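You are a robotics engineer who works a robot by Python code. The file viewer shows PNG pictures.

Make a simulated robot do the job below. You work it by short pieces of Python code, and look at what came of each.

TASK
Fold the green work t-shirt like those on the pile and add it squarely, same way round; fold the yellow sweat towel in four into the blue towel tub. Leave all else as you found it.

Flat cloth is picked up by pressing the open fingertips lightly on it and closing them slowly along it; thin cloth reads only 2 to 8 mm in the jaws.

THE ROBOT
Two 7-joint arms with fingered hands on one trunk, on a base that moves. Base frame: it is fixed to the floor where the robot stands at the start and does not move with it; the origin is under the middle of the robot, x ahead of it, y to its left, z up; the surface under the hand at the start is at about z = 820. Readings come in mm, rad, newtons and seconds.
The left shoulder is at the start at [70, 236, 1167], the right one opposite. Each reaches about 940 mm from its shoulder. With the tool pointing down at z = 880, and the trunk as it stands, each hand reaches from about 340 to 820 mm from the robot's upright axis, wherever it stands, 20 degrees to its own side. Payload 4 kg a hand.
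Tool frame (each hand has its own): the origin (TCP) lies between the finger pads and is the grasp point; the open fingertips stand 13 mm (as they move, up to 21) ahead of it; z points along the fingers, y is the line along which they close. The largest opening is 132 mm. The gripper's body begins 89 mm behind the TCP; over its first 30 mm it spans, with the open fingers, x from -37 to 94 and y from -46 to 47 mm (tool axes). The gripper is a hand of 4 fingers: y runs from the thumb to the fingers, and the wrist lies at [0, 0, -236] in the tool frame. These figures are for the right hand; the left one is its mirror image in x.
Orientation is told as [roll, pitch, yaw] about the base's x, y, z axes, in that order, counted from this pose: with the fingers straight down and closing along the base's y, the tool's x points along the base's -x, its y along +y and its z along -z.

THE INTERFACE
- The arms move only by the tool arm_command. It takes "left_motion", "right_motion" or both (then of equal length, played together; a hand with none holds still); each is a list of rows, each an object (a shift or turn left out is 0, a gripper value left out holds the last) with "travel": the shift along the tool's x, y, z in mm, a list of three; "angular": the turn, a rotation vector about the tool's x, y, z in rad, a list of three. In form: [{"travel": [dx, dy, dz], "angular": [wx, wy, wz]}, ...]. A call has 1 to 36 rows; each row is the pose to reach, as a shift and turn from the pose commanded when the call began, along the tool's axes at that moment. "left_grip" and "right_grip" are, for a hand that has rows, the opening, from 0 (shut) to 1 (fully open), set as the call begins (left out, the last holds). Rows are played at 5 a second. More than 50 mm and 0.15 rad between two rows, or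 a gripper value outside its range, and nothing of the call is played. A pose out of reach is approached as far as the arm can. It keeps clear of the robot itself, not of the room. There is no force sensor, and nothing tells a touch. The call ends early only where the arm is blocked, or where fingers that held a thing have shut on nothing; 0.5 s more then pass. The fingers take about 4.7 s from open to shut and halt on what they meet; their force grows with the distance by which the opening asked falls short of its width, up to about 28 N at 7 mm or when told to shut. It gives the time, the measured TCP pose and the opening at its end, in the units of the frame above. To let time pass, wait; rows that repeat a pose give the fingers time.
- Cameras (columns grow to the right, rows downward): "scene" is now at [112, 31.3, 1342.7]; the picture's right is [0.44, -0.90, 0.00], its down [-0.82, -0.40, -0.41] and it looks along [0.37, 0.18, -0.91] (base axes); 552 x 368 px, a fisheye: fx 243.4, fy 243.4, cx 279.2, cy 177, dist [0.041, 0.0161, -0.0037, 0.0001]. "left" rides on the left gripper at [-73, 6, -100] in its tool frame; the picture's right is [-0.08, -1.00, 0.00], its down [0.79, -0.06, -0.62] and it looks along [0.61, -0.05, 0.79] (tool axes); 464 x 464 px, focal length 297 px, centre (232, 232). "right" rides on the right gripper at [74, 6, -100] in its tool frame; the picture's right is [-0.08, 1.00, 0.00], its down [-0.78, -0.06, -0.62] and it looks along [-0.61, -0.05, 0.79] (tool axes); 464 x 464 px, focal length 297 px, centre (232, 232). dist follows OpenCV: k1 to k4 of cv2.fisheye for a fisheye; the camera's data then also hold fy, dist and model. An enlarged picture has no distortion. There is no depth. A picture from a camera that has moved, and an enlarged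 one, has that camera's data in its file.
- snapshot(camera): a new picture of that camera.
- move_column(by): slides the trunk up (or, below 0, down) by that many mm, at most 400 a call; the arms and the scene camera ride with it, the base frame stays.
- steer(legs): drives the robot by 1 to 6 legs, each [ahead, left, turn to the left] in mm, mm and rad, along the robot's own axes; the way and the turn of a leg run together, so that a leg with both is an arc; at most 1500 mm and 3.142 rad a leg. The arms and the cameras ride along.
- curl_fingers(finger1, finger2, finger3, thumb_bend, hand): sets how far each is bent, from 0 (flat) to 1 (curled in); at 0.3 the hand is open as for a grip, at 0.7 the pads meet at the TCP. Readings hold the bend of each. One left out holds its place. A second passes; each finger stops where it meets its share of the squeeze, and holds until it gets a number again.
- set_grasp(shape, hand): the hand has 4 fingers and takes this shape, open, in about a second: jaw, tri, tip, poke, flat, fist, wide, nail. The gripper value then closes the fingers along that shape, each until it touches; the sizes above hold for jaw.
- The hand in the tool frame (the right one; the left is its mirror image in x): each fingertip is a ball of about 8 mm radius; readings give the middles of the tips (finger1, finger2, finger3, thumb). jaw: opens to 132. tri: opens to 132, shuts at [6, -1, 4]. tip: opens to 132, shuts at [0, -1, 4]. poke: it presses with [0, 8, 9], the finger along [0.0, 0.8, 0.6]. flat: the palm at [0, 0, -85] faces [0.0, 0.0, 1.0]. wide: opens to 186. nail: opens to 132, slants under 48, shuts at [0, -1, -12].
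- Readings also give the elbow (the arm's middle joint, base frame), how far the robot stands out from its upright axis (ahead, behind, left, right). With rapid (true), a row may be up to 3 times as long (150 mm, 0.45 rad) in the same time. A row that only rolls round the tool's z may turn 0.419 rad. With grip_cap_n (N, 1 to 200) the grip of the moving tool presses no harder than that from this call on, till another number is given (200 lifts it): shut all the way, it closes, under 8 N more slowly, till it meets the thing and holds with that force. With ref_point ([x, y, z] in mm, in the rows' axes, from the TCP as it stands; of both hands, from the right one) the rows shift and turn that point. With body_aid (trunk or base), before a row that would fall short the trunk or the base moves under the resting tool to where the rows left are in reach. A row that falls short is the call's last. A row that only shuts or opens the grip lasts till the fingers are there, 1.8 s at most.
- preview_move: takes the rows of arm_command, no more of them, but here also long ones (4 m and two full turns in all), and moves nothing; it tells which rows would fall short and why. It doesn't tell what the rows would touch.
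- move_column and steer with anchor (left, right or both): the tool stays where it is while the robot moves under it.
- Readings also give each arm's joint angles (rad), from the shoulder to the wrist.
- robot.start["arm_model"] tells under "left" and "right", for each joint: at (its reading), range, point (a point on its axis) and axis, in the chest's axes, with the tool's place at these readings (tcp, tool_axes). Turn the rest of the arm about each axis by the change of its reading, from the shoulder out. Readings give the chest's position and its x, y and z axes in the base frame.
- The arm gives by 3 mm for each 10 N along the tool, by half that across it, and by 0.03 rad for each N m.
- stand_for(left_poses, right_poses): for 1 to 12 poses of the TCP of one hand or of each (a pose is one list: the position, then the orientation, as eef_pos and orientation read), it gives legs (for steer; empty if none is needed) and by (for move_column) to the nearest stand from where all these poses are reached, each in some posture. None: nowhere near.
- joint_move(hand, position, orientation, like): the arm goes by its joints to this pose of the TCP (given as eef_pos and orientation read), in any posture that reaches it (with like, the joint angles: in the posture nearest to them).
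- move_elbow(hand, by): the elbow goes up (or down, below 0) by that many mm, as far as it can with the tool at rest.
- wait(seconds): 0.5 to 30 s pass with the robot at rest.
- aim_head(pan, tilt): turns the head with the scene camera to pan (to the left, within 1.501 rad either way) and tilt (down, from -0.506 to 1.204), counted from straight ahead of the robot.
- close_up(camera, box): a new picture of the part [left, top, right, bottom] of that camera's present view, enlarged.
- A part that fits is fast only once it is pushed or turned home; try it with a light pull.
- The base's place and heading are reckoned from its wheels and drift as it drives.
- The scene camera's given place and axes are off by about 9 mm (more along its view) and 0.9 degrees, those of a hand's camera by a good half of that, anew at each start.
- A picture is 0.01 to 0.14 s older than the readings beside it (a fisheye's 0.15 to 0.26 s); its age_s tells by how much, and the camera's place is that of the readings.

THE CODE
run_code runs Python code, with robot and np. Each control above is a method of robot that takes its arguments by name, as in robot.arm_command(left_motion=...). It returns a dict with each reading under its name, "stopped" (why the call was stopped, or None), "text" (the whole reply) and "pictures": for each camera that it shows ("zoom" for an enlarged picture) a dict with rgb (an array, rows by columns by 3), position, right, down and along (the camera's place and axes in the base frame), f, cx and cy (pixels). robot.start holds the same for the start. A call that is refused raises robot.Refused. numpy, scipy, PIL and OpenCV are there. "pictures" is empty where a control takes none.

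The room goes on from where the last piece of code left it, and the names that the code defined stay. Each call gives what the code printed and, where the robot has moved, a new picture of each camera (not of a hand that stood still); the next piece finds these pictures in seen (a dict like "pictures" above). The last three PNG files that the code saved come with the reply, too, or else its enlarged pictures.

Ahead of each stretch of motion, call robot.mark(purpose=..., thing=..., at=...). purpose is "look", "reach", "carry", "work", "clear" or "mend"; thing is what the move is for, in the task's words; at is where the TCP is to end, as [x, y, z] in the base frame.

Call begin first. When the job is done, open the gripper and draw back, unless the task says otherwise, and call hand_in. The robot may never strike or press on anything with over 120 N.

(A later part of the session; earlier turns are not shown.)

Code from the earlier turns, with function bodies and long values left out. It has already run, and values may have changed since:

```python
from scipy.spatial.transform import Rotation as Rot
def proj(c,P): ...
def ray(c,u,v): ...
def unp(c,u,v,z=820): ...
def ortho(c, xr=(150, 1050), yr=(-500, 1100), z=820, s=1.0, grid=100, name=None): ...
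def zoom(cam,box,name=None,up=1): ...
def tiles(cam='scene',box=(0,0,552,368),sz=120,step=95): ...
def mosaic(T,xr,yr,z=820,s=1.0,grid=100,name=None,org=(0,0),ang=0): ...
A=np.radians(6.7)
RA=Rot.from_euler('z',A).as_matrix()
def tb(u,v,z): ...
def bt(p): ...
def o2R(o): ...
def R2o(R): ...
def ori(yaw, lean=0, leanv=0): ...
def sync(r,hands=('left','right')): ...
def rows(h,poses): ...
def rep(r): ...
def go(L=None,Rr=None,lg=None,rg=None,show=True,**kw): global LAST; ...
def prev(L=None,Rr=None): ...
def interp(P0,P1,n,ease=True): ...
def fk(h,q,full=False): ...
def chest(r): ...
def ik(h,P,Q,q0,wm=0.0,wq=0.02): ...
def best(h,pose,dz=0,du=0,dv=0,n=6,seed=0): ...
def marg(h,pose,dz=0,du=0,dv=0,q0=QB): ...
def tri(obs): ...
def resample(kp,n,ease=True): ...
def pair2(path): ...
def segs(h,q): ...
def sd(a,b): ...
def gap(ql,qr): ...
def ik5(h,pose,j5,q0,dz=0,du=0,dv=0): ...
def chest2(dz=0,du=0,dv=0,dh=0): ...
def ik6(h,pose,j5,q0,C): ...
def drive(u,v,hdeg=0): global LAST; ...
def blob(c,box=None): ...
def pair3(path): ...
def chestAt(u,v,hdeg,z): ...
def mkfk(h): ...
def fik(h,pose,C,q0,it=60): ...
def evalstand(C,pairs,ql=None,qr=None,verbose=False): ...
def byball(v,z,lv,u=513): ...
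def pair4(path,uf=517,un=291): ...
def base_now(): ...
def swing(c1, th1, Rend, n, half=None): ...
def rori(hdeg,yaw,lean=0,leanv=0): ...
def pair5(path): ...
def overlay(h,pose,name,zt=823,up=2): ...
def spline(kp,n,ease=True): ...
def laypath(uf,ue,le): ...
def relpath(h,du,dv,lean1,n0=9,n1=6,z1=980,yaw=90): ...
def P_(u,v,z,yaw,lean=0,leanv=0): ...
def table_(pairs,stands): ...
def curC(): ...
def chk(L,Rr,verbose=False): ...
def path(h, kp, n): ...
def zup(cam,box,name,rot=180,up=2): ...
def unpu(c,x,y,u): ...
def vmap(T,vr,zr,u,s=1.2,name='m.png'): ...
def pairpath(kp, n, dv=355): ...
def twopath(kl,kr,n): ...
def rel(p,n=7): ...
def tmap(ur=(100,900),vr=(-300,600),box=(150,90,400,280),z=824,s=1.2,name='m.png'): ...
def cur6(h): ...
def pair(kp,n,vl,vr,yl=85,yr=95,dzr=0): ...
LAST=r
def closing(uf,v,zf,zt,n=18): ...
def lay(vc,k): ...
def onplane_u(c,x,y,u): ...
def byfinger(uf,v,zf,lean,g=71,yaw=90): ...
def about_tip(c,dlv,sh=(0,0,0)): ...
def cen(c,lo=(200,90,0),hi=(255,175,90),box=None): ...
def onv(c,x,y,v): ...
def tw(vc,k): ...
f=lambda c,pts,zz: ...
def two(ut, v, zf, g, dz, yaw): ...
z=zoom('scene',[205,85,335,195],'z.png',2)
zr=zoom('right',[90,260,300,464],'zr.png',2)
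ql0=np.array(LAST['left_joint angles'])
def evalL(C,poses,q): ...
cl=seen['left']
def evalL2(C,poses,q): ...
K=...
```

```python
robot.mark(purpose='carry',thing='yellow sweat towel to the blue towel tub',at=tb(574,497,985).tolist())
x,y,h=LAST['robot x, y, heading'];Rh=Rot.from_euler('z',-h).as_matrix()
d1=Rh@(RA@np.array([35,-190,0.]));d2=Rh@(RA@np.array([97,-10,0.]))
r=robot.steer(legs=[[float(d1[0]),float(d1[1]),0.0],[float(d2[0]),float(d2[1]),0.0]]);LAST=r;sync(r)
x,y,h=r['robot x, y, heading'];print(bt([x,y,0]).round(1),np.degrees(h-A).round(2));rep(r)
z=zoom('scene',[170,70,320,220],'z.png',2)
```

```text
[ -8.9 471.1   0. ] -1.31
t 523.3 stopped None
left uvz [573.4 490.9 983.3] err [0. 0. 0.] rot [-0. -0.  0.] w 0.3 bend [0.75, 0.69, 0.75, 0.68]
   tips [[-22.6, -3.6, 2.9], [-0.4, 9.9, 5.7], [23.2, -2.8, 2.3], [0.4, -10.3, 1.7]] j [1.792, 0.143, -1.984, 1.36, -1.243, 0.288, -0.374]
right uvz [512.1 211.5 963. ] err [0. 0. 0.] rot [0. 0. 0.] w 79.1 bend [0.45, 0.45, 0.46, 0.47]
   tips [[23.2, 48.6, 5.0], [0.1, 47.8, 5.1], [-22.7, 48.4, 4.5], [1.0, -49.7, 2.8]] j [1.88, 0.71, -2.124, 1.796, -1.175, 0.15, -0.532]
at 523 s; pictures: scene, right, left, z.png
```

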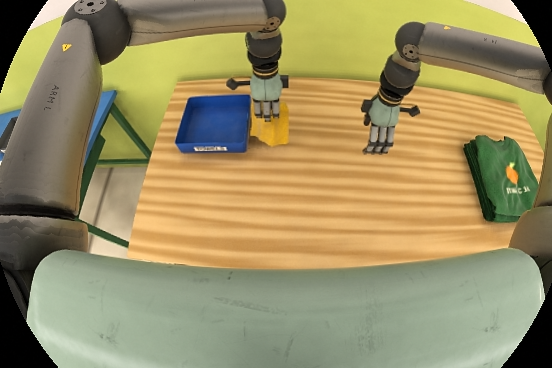

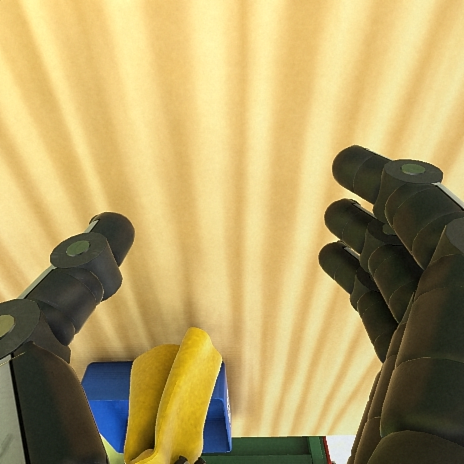

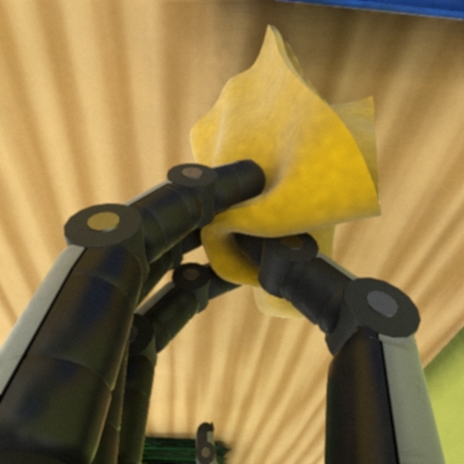

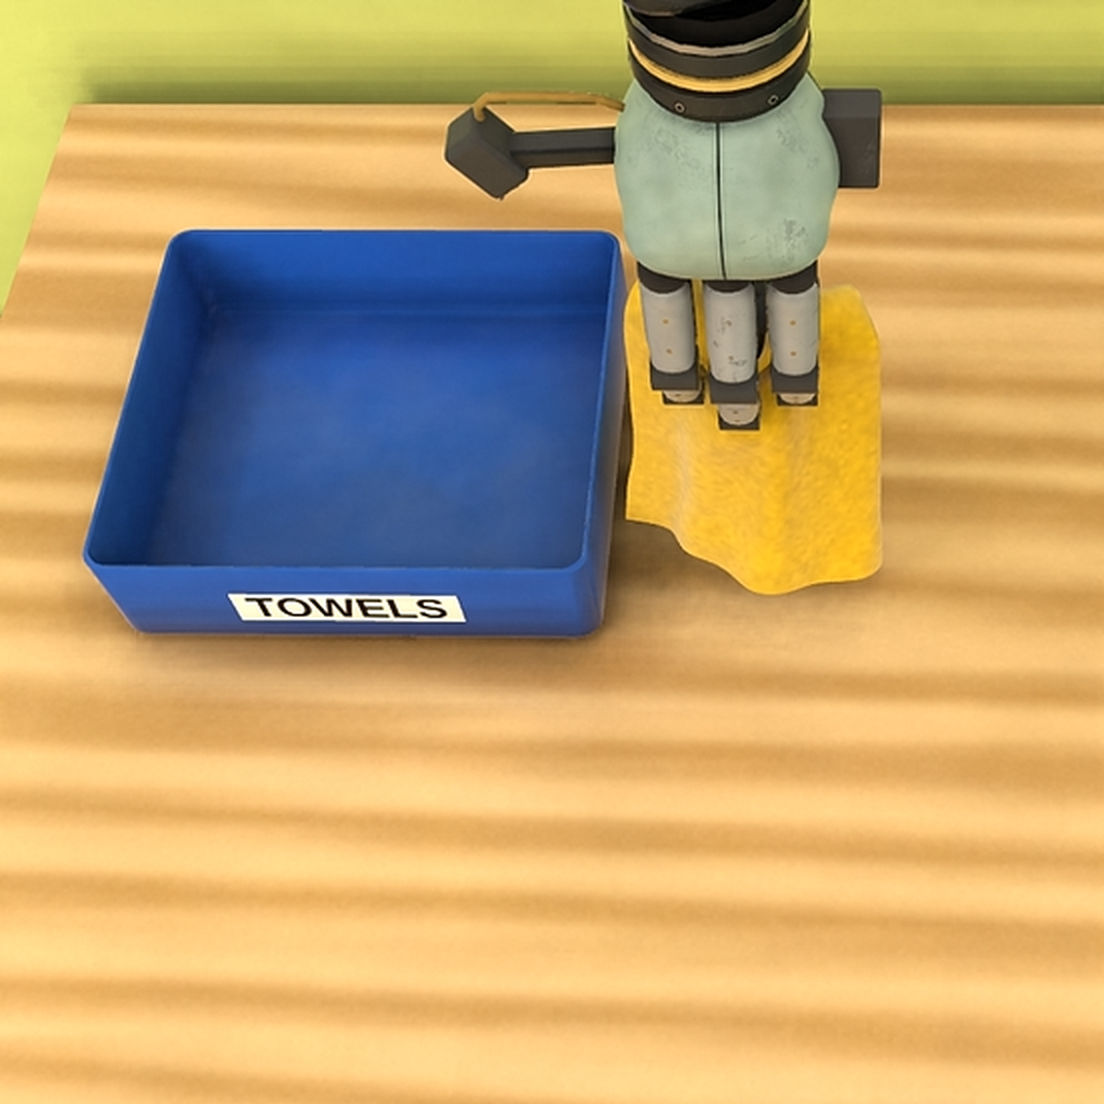

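```python
cl=seen['left'];cr=seen['right']
print('base',[bt(unp(z,x/2,y/2,820)).round(0)[:2].tolist() for x,y in[(133,634),(603,634)]])
for h in(875,880,885): print('rim',h,[bt(unp(z,x/2,y/2,h)).round(0)[:2].tolist() for x,y in[(80,567),(589,570),(620,232),(174,230)]])
print('floor',[bt(unp(z,x/2,y/2,823)).round(0)[:2].tolist() for x,y in[(208,315),(600,316),(150,560)]])
print('left cam base',f(cl,[(310,5),(460,18)],820))
print('right cam base',f(cr,[(88,363),(224,362)],820),'rim',f(cr,[(82,400),(226,400)],878))
pp=proj(z,np.array(LAST['left_eef_pos'])+o2R(LAST['left_orientation'])@np.array([-0.4,9.9+6,5.7+5]));print(pp*2)
```

```text
base [[551.0, 792.0], [546.0, 561.0]]
rim 875 [[553.0, 796.0], [546.0, 561.0], [758.0, 554.0], [765.0, 786.0]]
rim 880 [[549.0, 793.0], [543.0, 560.0], [753.0, 553.0], [760.0, 784.0]]
rim 885 [[546.0, 790.0], [539.0, 559.0], [748.0, 552.0], [754.0, 781.0]]
floor [[756.0, 785.0], [750.0, 570.0], [593.0, 790.0]]
left cam base [[626.0, 563.0], [735.0, 560.0]]
right cam base [[773.0, 576.0], [556.0, 593.0]] rim [[758.0, 572.0], [552.0, 591.0]]
[727.21454977 407.19891303]
at 523 s; pictures: none, as the robot has not moved
```

```python
robot.mark(purpose='carry',thing='yellow sweat towel into the blue towel tub',at=tb(657,690,862).tolist())
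kl=np.array([cur6('left'),[615,480,983,125,0,0],[650,488,975,168,0,4],[657,525,958,178,0,10],[657,570,945,178,0,17],[657,615,925,178,0,25],[657,660,897,178,0,30],[657,684,876,178,0,32],[657,690,862,178,0,32]])
L=path('left',kl,32)
pv=prev(L,None)
if 'every row' in pv['text']: r=go(L,None)
z=zoom('scene',[160,70,270,180],'z.png',2)
```

```text
every row is in reach
left fingertips at the last pose, as now bent (base frame): [[548.0, 761.0, 858.0], [572.0, 750.0, 863.0], [594.0, 765.0, 860.0], [570.0, 769.0, 856.0]]
t 530.8 stopped None
left uvz [655.7 690.  862.7] err [-1.3  0.   0.7] rot [-0.004 -0.     0.001] w 0.0 bend [0.75, 0.68, 0.76, 0.69]
   tips [[-23.2, -3.8, 1.8], [-0.1, 10.6, 6.5], [23.2, -5.9, -0.3], [-0.5, -8.4, 1.7]] j [1.388, 0.553, -1.878, 0.82, -0.929, 0.672, 0.408]
right uvz [510.9 212.7 964.2] err [-1.2  1.2  1.2] rot [-0.    -0.003 -0.   ] w 79.1 bend [0.45, 0.45, 0.46, 0.47]
   tips [[23.2, 48.6, 5.0], [0.1, 47.8, 5.1], [-22.7, 48.4, 4.5], [1.0, -49.7, 2.8]] j [1.88, 0.71, -2.124, 1.796, -1.176, 0.15, -0.532]
at 531 s; pictures: scene, left, z.png
```

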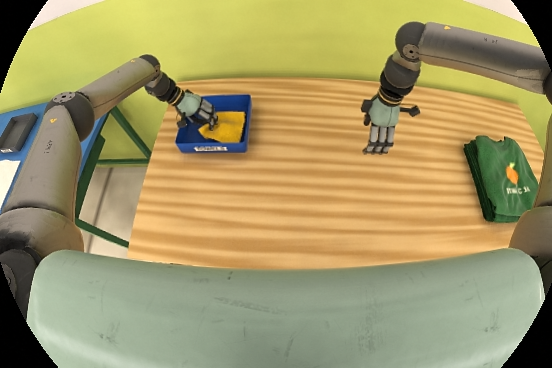

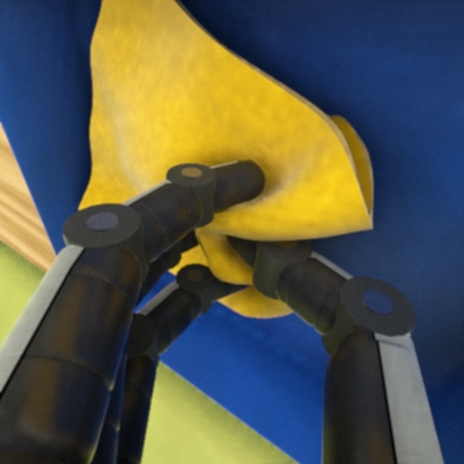

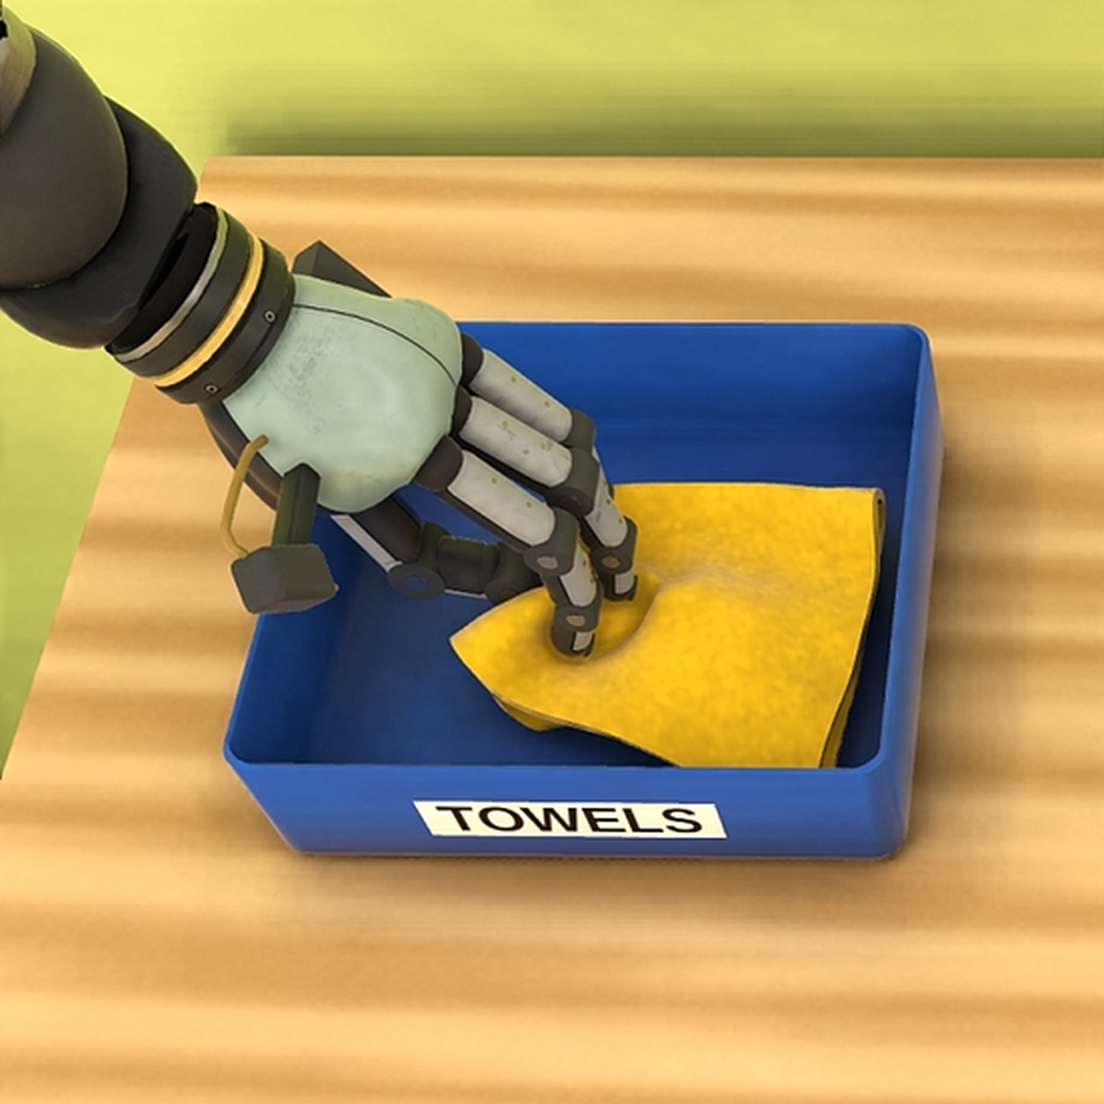

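```python
l0=cur6('left')
L=path('left',np.array([l0,[659,700,854,178,0,30]]),3)
r=go(L,None,show=False)
robot.mark(purpose='clear',thing='yellow sweat towel',at=tb(640,712,950).tolist())
l0=cur6('left')
L=path('left',np.array([l0,[659,706,856,178,0,24],[659,712,859,178,0,15]]),9)+path('left',np.array([[659,712,859,178,0,15],[659,716,890,178,0,13],[645,720,950,178,0,15]]),7)
r=go(L,None,lg=0.38)
z=zoom('scene',[160,70,270,180],'z.png',2)
```

```text
t 535.3 stopped None
left uvz [643.  719.5 950.7] err [-2.  -0.5  0.7] rot [-0.001 -0.007  0.002] w 50.7 bend [0.55, 0.55, 0.55, 0.55]
   tips [[-23.3, 32.1, 4.3], [-0.5, 33.2, 4.9], [22.6, 34.0, 4.8], [0.1, -35.1, 3.9]] j [1.627, 0.635, -1.883, 1.134, -1.183, 0.375, 0.538]
right uvz [510.8 212.9 964.4] err [-1.3  1.4  1.4] rot [-0.    -0.003 -0.   ] w 79.1 bend [0.45, 0.45, 0.46, 0.47]
   tips [[23.2, 48.6, 5.0], [0.1, 47.8, 5.1], [-22.7, 48.4, 4.5], [1.0, -49.7, 2.8]] j [1.88, 0.71, -2.124, 1.796, -1.176, 0.15, -0.532]
at 535 s; pictures: scene, left, z.png
```

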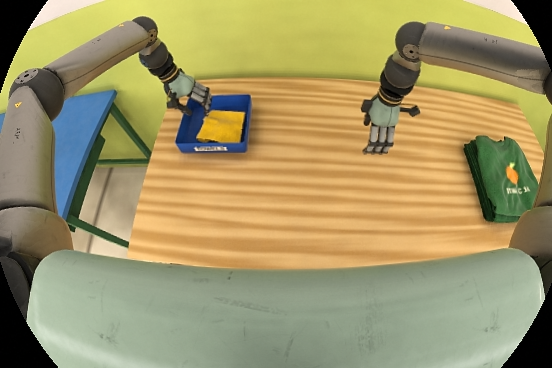

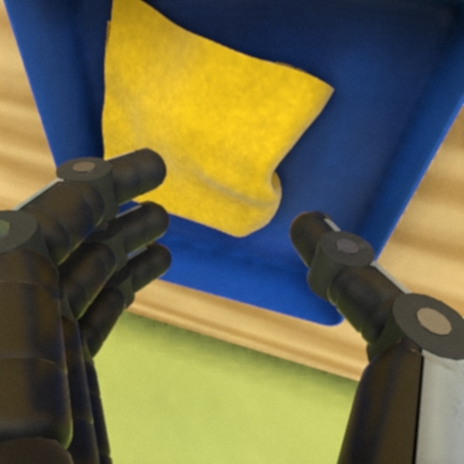

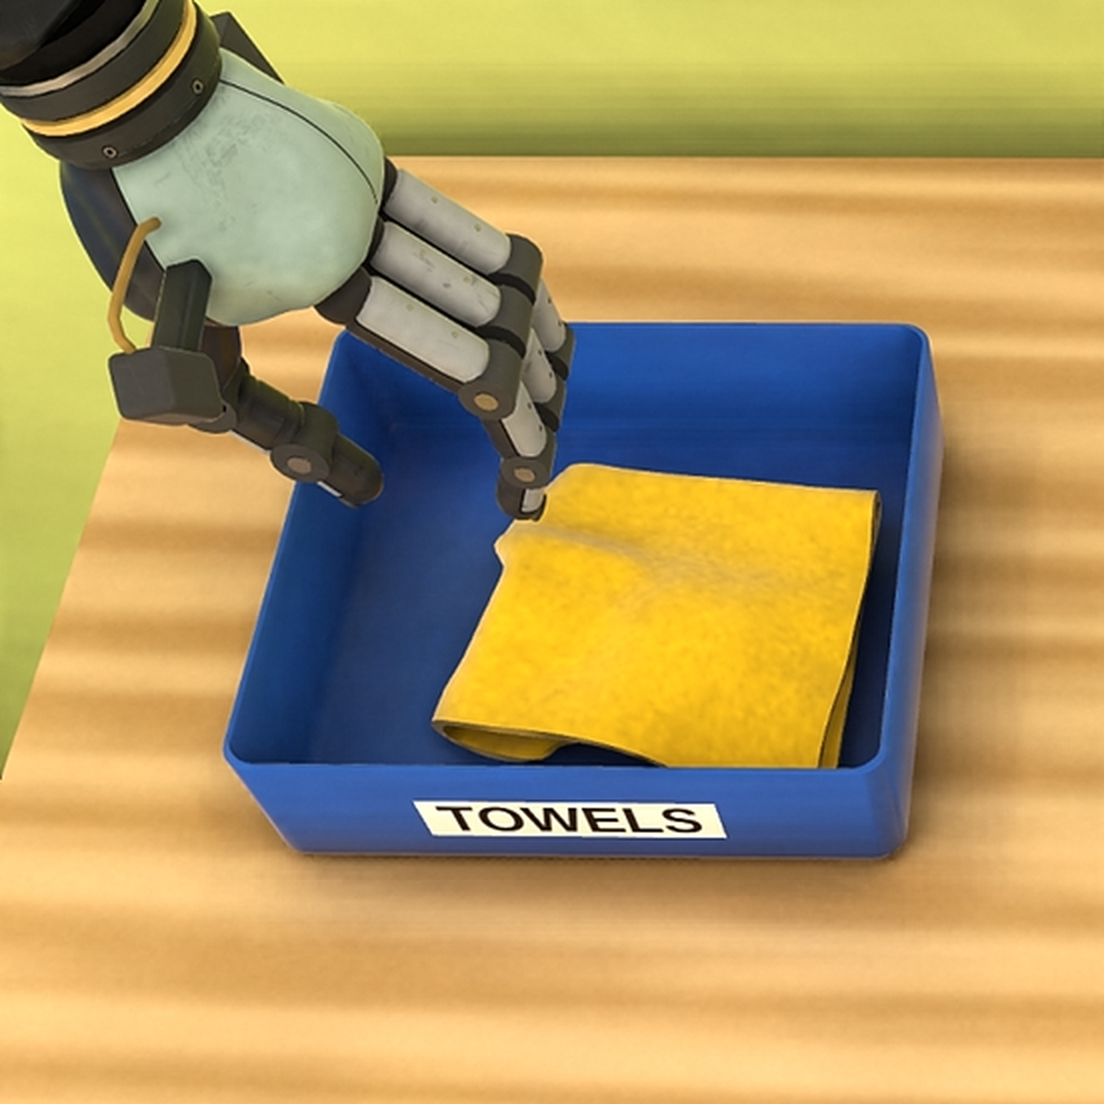

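```python
cl=seen['left']
print('near-left',tri([(z,432/2,722/2),(cl,334,89)]),'far-left',tri([(z,570/2,468/2),(cl,250,236)]),'bump',tri([(z,497/2,543/2),(cl,275,172)]))
for zz in(835,850): print(zz,[bt(unp(z,x/2,y/2,zz)).round(0)[:2].tolist() for x,y in[(432,722),(505,560),(570,468),(878,492),(822,765),(660,765),(838,765)]])
zs=zoom('scene',[188,105,252,150],'zs.png',2);zl=zoom('left',[80,0,350,260],'zl.png',2)
```

```text
near-left (array([617.7, 753.7, 807.1]), [[-1.2, 0.7], [-1.5, 0.8]]) far-left (array([746.9, 709.2, 818.6]), [[0.7, -7.7], [2.3, -6.0]]) bump (array([670.1, 723.5, 848.1]), [[-2.0, 3.1], [-2.8, 2.9]])
835 [[598.0, 741.0], [676.0, 723.0], [723.0, 703.0], [708.0, 577.0], [575.0, 592.0], [576.0, 653.0], [575.0, 586.0]]
850 [[587.0, 735.0], [663.0, 717.0], [709.0, 697.0], [694.0, 575.0], [565.0, 589.0], [566.0, 649.0], [564.0, 583.0]]
at 535 s; pictures: zs.png, zl.png
```

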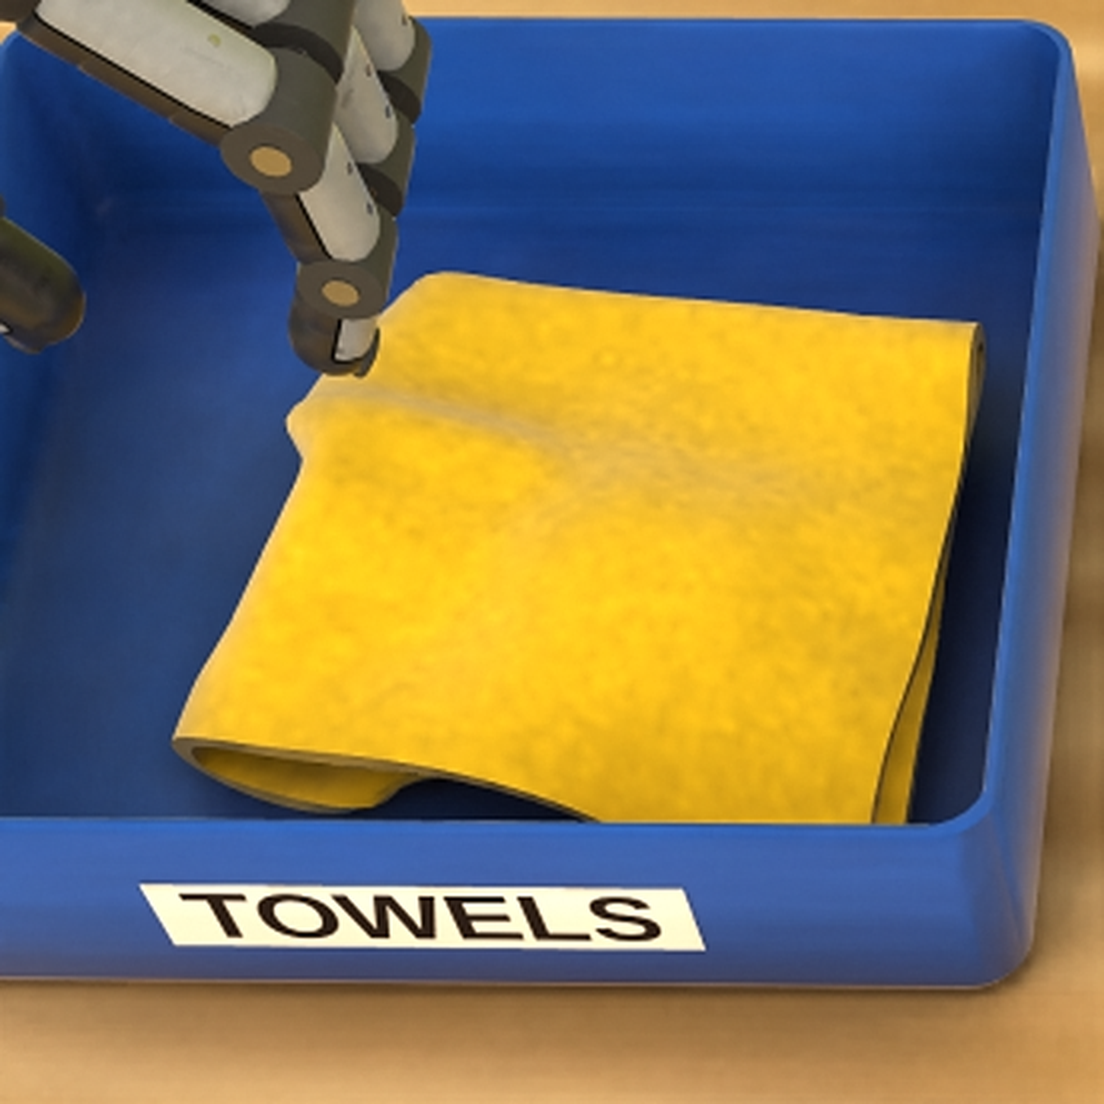

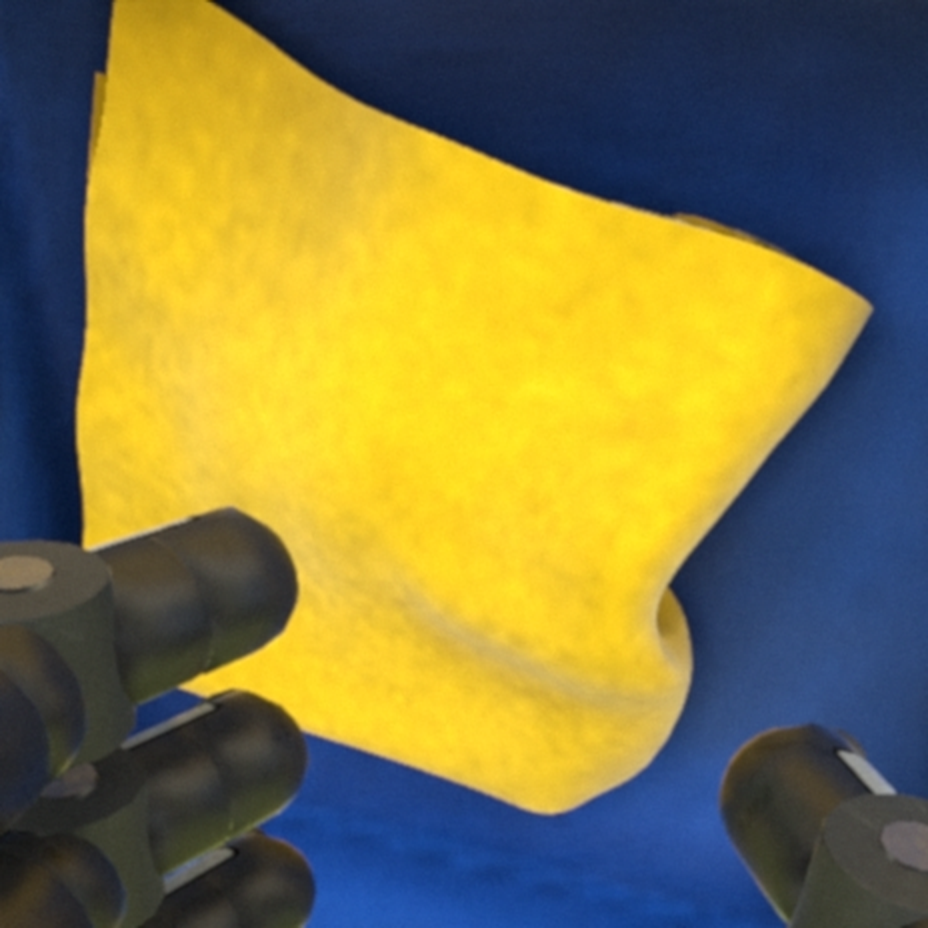

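```python
zr=zoom('right',[70,340,250,464],'zr.png',2)
zs=zoom('scene',[194,128,224,148],'zs.png',2)
zt=zoom('scene',[228,108,252,146],'zt.png',2)
```

```text
at 535 s; pictures: zr.png, zs.png, zt.png
```

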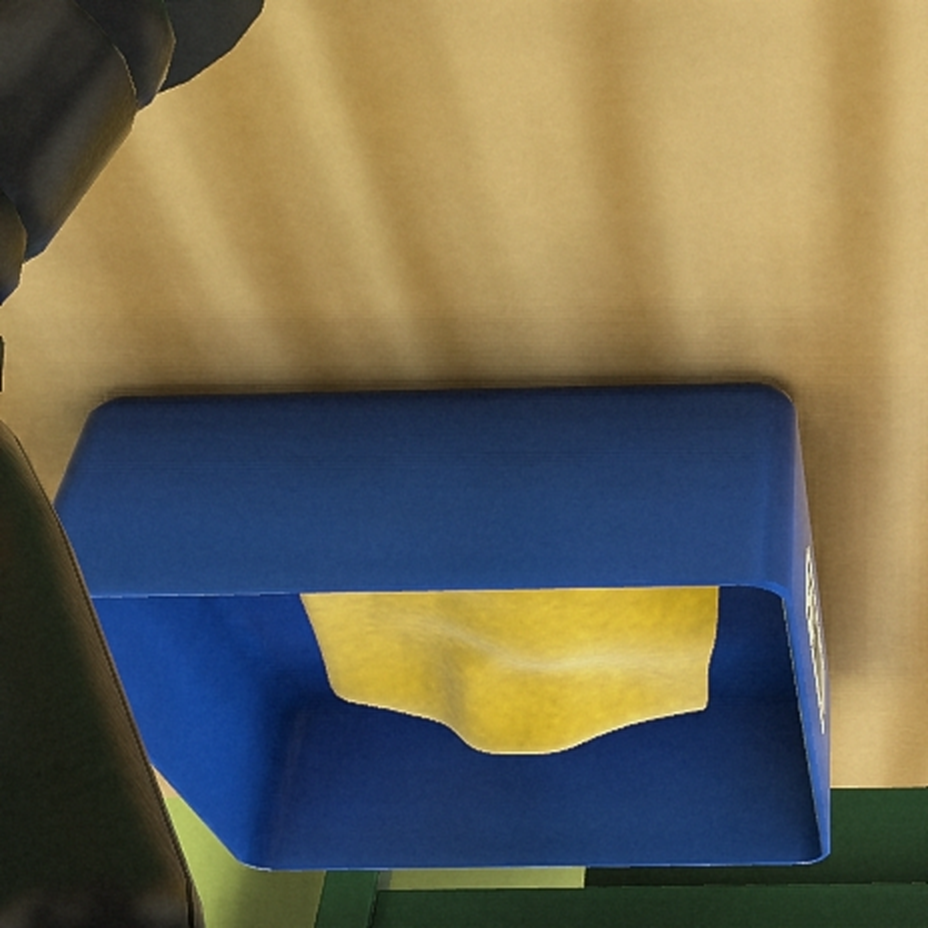

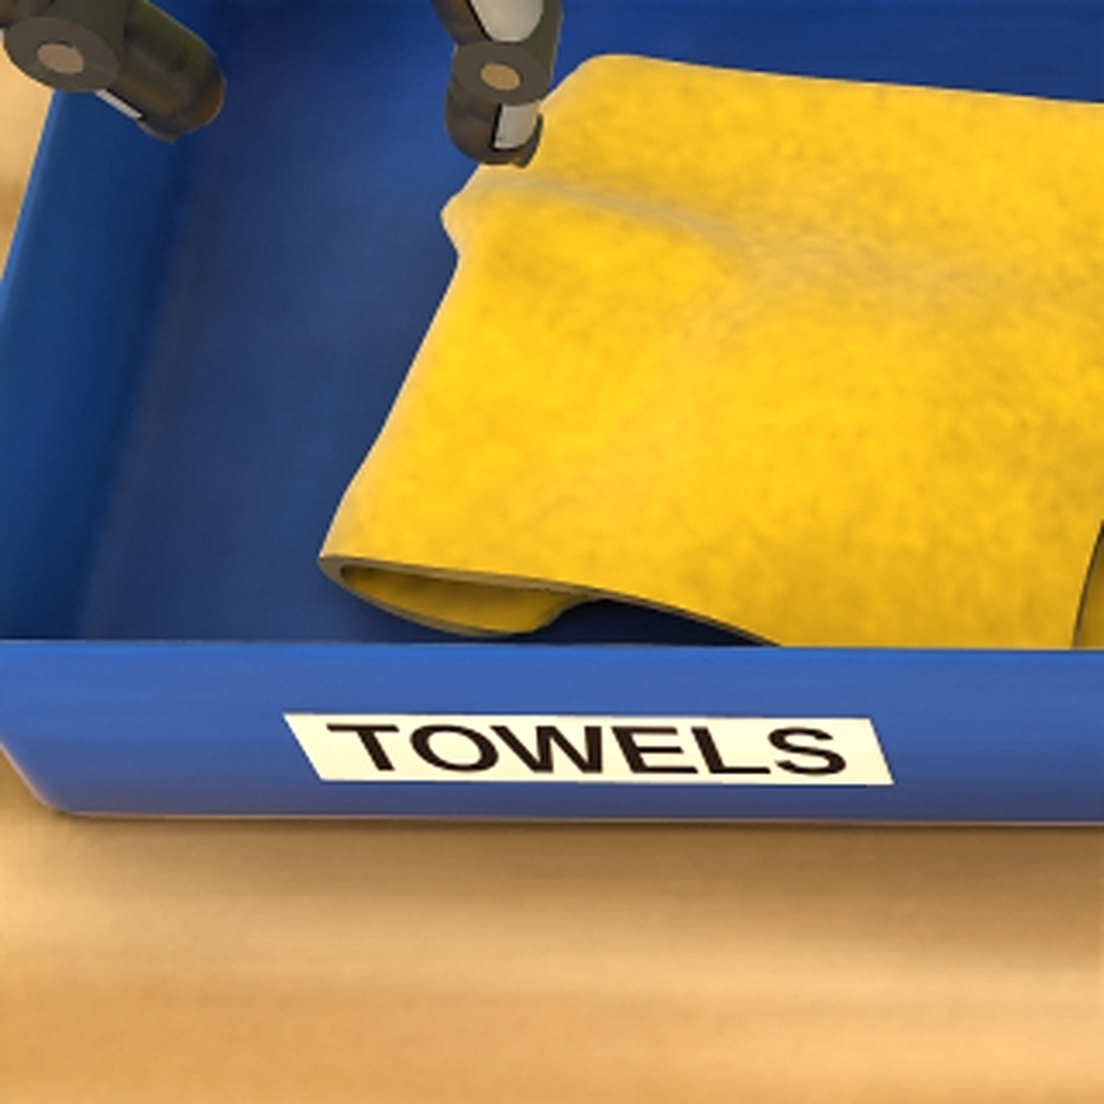

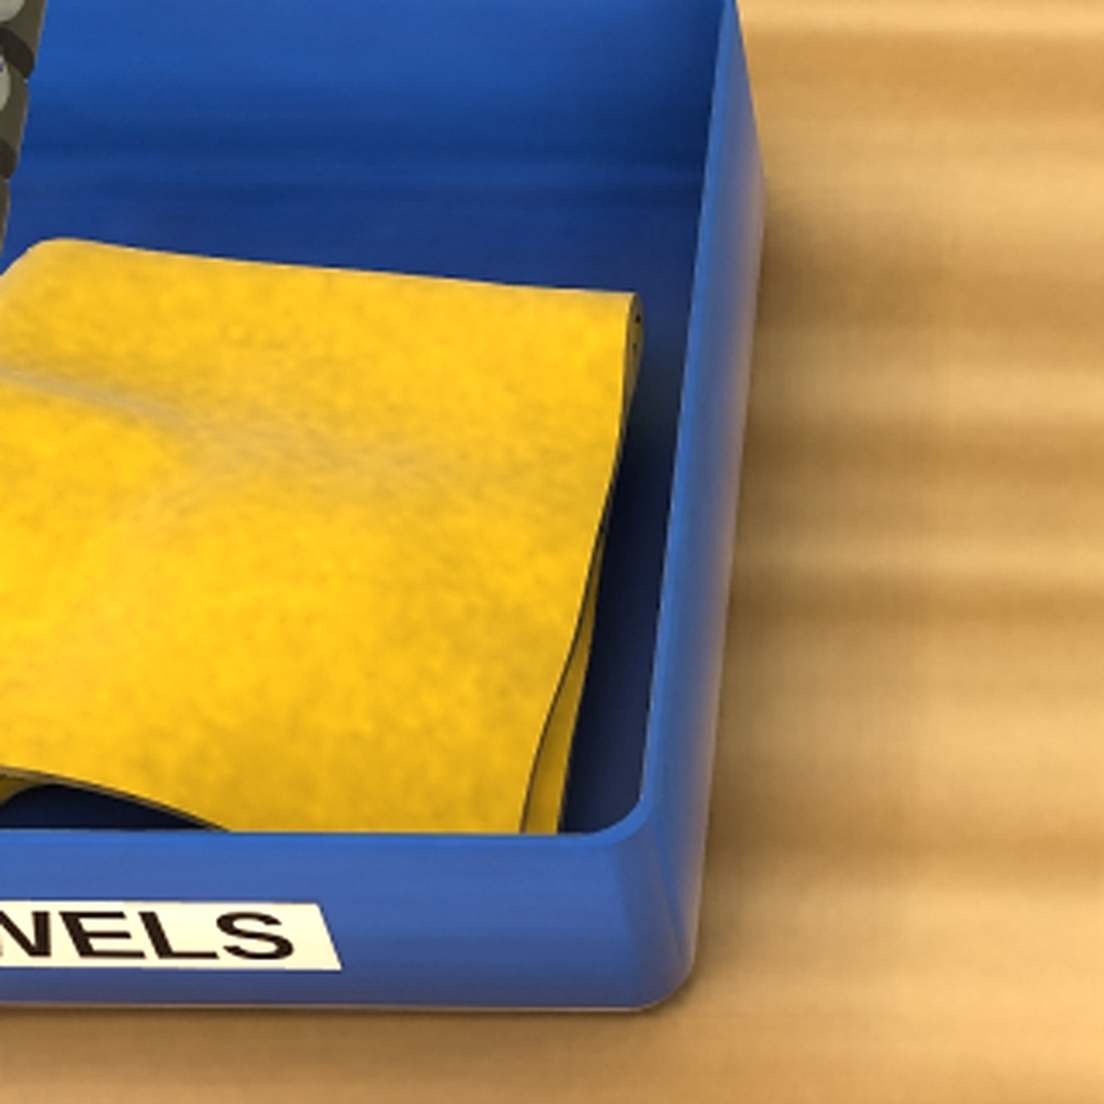

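```python
cl=seen['left']
print('near-left',tri([(z,432/2,722/2),(zr,706/2,708/2),(cl,334,89)]), tri([(zr,706/2,708/2),(cl,334,89)]))
print('far-left',tri([(z,575/2,465/2),(zr,340/2,697/2)]),tri([(zr,340/2,697/2),(cl,243,236)]))
for v in(700,720): print('bump',[onv(zr,x/2,y/2,v) for x,y in[(480,751),(550,752),(620,724),(440,722)]])
print('ridge',[onv(zr,x/2,y/2,v) for x,y,v in[(530,665,650),(420,620,650),(650,660,670)]])
print('rim check',[onv(zr,x/2,y/2,v) for x,y,v in[(440,590,562),(440,866,796),(440,388,563)]])
mosaic([cl],(520,800),(540,830),z=842,s=3,grid=50,ang=A,name='m2.png');
mosaic([z],(520,800),(540,830),z=842,s=3,grid=50,ang=A,name='m3.png');
```

```text
near-left (array([603.1, 747.7, 843.9]), [[-11.4, -12.7], [0.0, -10.5], [-5.8, -13.1]]) (array([606. , 752.6, 849.4]), [[-3.5, 0.7], [1.5, -4.9]])
far-left (array([712.9, 694.2, 857.7]), [[-0.5, -9.0], [9.2, -7.8]]) (array([723.7, 707.6, 857.7]), [[-0.8, 0.6], [0.2, -0.7]])
bump [[669.0, 700.0, 878.0], [646.0, 700.0, 879.0], [623.0, 700.0, 871.0], [684.0, 700.0, 869.0]]
bump [[675.0, 720.0, 871.0], [651.0, 720.0, 872.0], [628.0, 720.0, 864.0], [691.0, 720.0, 862.0]]
ridge [[643.0, 650.0, 871.0], [681.0, 650.0, 857.0], [609.0, 670.0, 864.0]]
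rim check [[646.0, 562.0, 885.0], [705.0, 796.0, 882.0], [658.0, 563.0, 828.0]]
at 535 s; pictures: m2.png, m3.png
```

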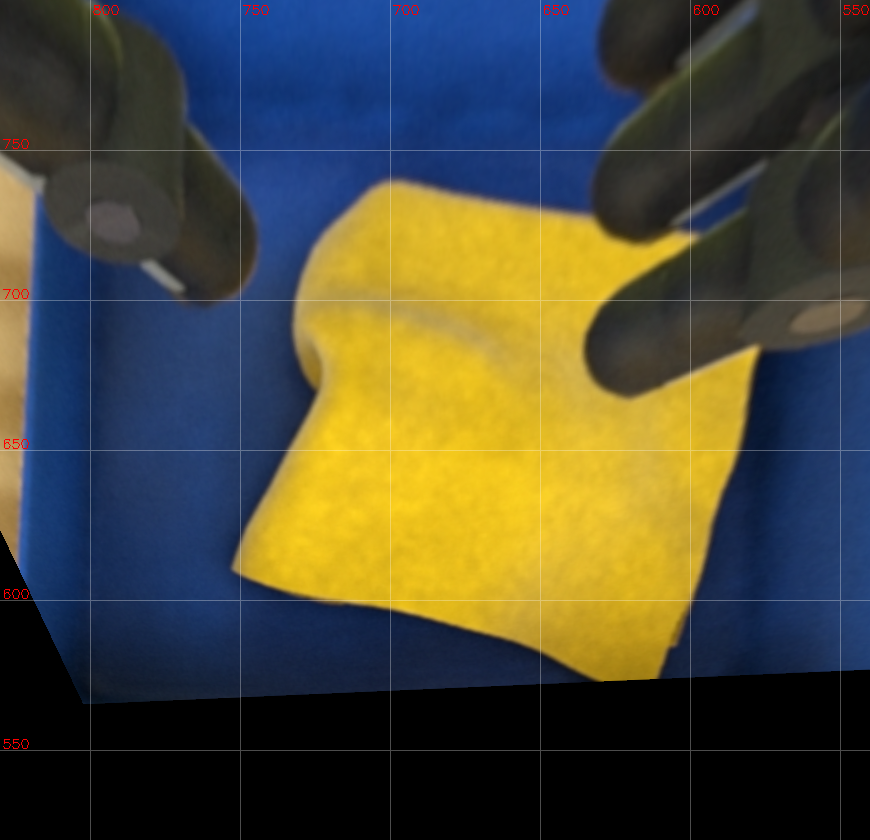

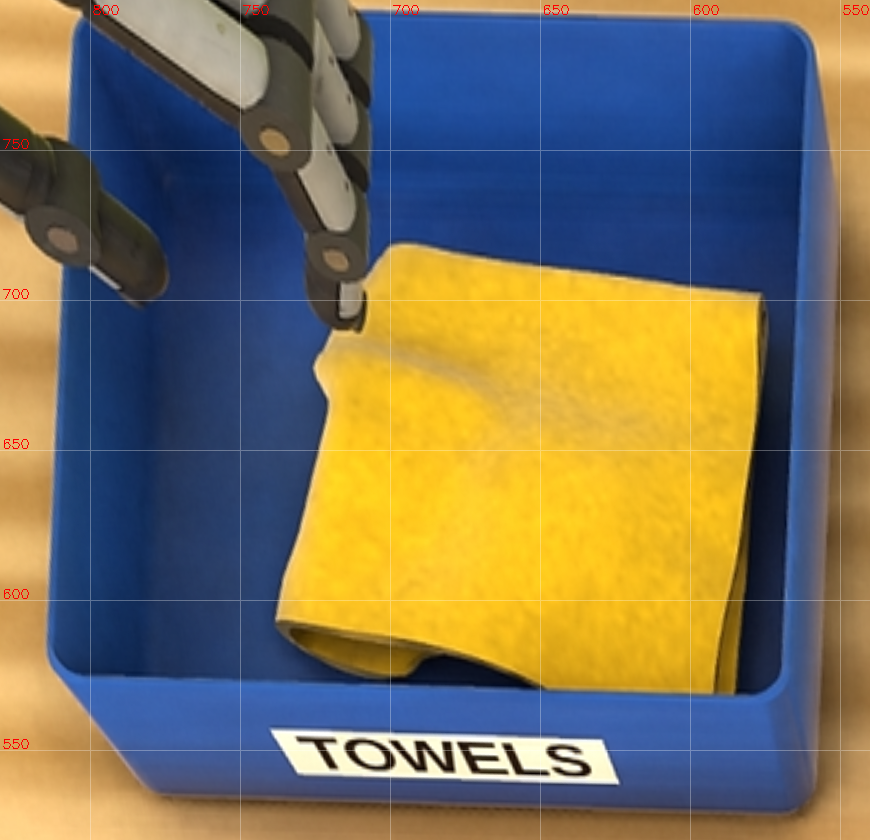

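```python
robot.mark(purpose='work',thing='flatten and centre the yellow sweat towel in the tub',at=tb(668,745,850).tolist())
l0=cur6('left')
L=path('left',np.array([l0,[660,716,905,172,0,0],[668,714,872,168,0,-8],[668,714,850,168,0,-8]]),11)
pv=prev(L,None)
if 'every row' in pv['text']: r=go(L,None,lg=0.12)
z=zoom('scene',[170,80,270,170],'z.png',2)
```

```text
every row is in reach
left fingertips at the last pose, as now bent (base frame): [[553.0, 757.0, 842.0], [576.0, 755.0, 842.0], [599.0, 752.0, 841.0], [582.0, 822.0, 852.0]]
t 538.0 stopped None
left uvz [667.4 712.6 854. ] err [-0.6 -1.4  4. ] rot [-0.003 -0.     0.003] w 15.1 bend [0.66, 0.66, 0.66, 0.66]
   tips [[-23.4, 13.9, 4.7], [0.4, 15.4, 4.4], [23.0, 15.0, 5.4], [0.5, -17.2, 3.9]] j [1.518, 0.223, -2.169, 0.763, -1.169, 0.278, 0.44]
right uvz [510.2 211.7 964.3] err [-1.9  0.2  1.3] rot [-0.    -0.003 -0.   ] w 79.1 bend [0.45, 0.45, 0.46, 0.47]
   tips [[23.2, 48.6, 5.0], [0.1, 47.8, 5.1], [-22.7, 48.4, 4.5], [1.0, -49.7, 2.8]] j [1.887, 0.712, -2.122, 1.798, -1.18, 0.155, -0.531]
at 538 s; pictures: scene, left, z.png
```

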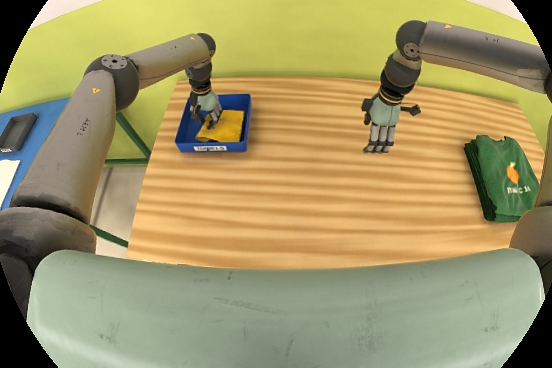

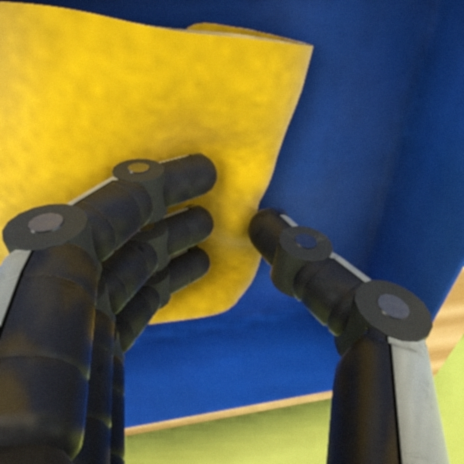

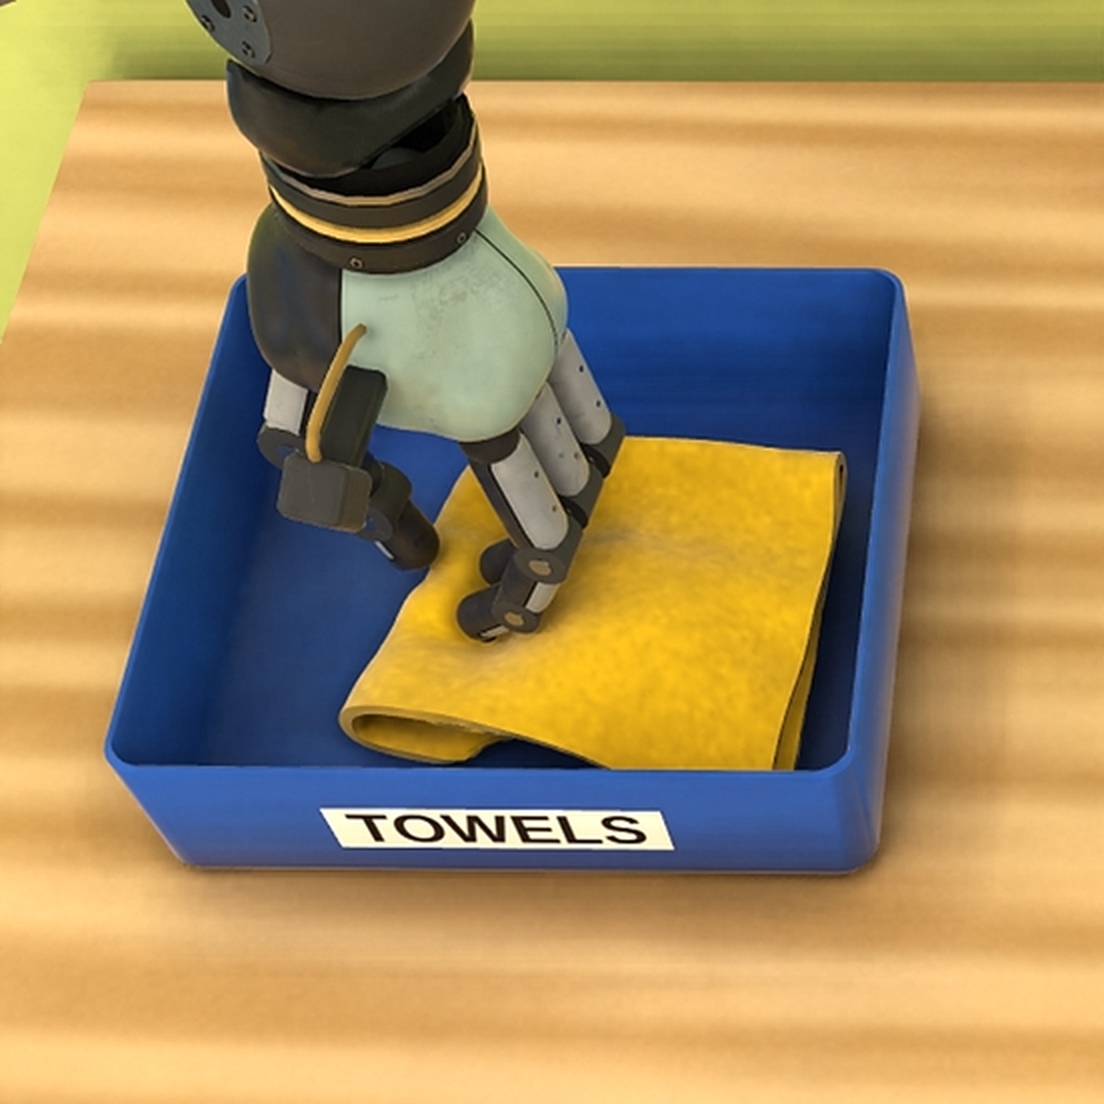

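```python
l0=cur6('left')
L=[P_(668,714,854.5,168,0,-8)]+path('left',np.array([[668,714,854.5,168,0,-8],[676,746,854.5,176,0,-11]]),8)
pv=prev(L,None)
if 'every row' in pv['text']: r=go(L,None)
z=zoom('scene',[170,80,270,170],'z.png',2)
zr=zoom('right',[70,340,250,464],'zr.png',2)
```

```text
every row is in reach
left fingertips at the last pose, as now bent (base frame): [[561.0, 805.0, 848.0], [584.0, 806.0, 848.0], [607.0, 807.0, 848.0], [582.0, 837.0, 855.0]]
t 540.3 stopped None
left uvz [675.6 743.6 856.3] err [-0.4 -2.4  1.8] rot [-0.007 -0.001 -0.005] w 15.3 bend [0.65, 0.65, 0.66, 0.66]
   tips [[-23.1, 15.7, 4.4], [-0.2, 15.5, 5.5], [23.0, 15.0, 5.4], [0.5, -17.2, 3.9]] j [1.499, 0.211, -2.182, 0.665, -1.199, 0.274, 0.492]
right uvz [510.6 211.9 964.2] err [-1.5  0.4  1.2] rot [-0.    -0.003 -0.   ] w 79.1 bend [0.45, 0.45, 0.46, 0.47]
   tips [[23.2, 48.6, 5.0], [0.1, 47.8, 5.1], [-22.7, 48.4, 4.5], [1.0, -49.7, 2.8]] j [1.887, 0.712, -2.122, 1.799, -1.182, 0.155, -0.531]
at 540 s; pictures: scene, left, z.png, zr.png
```

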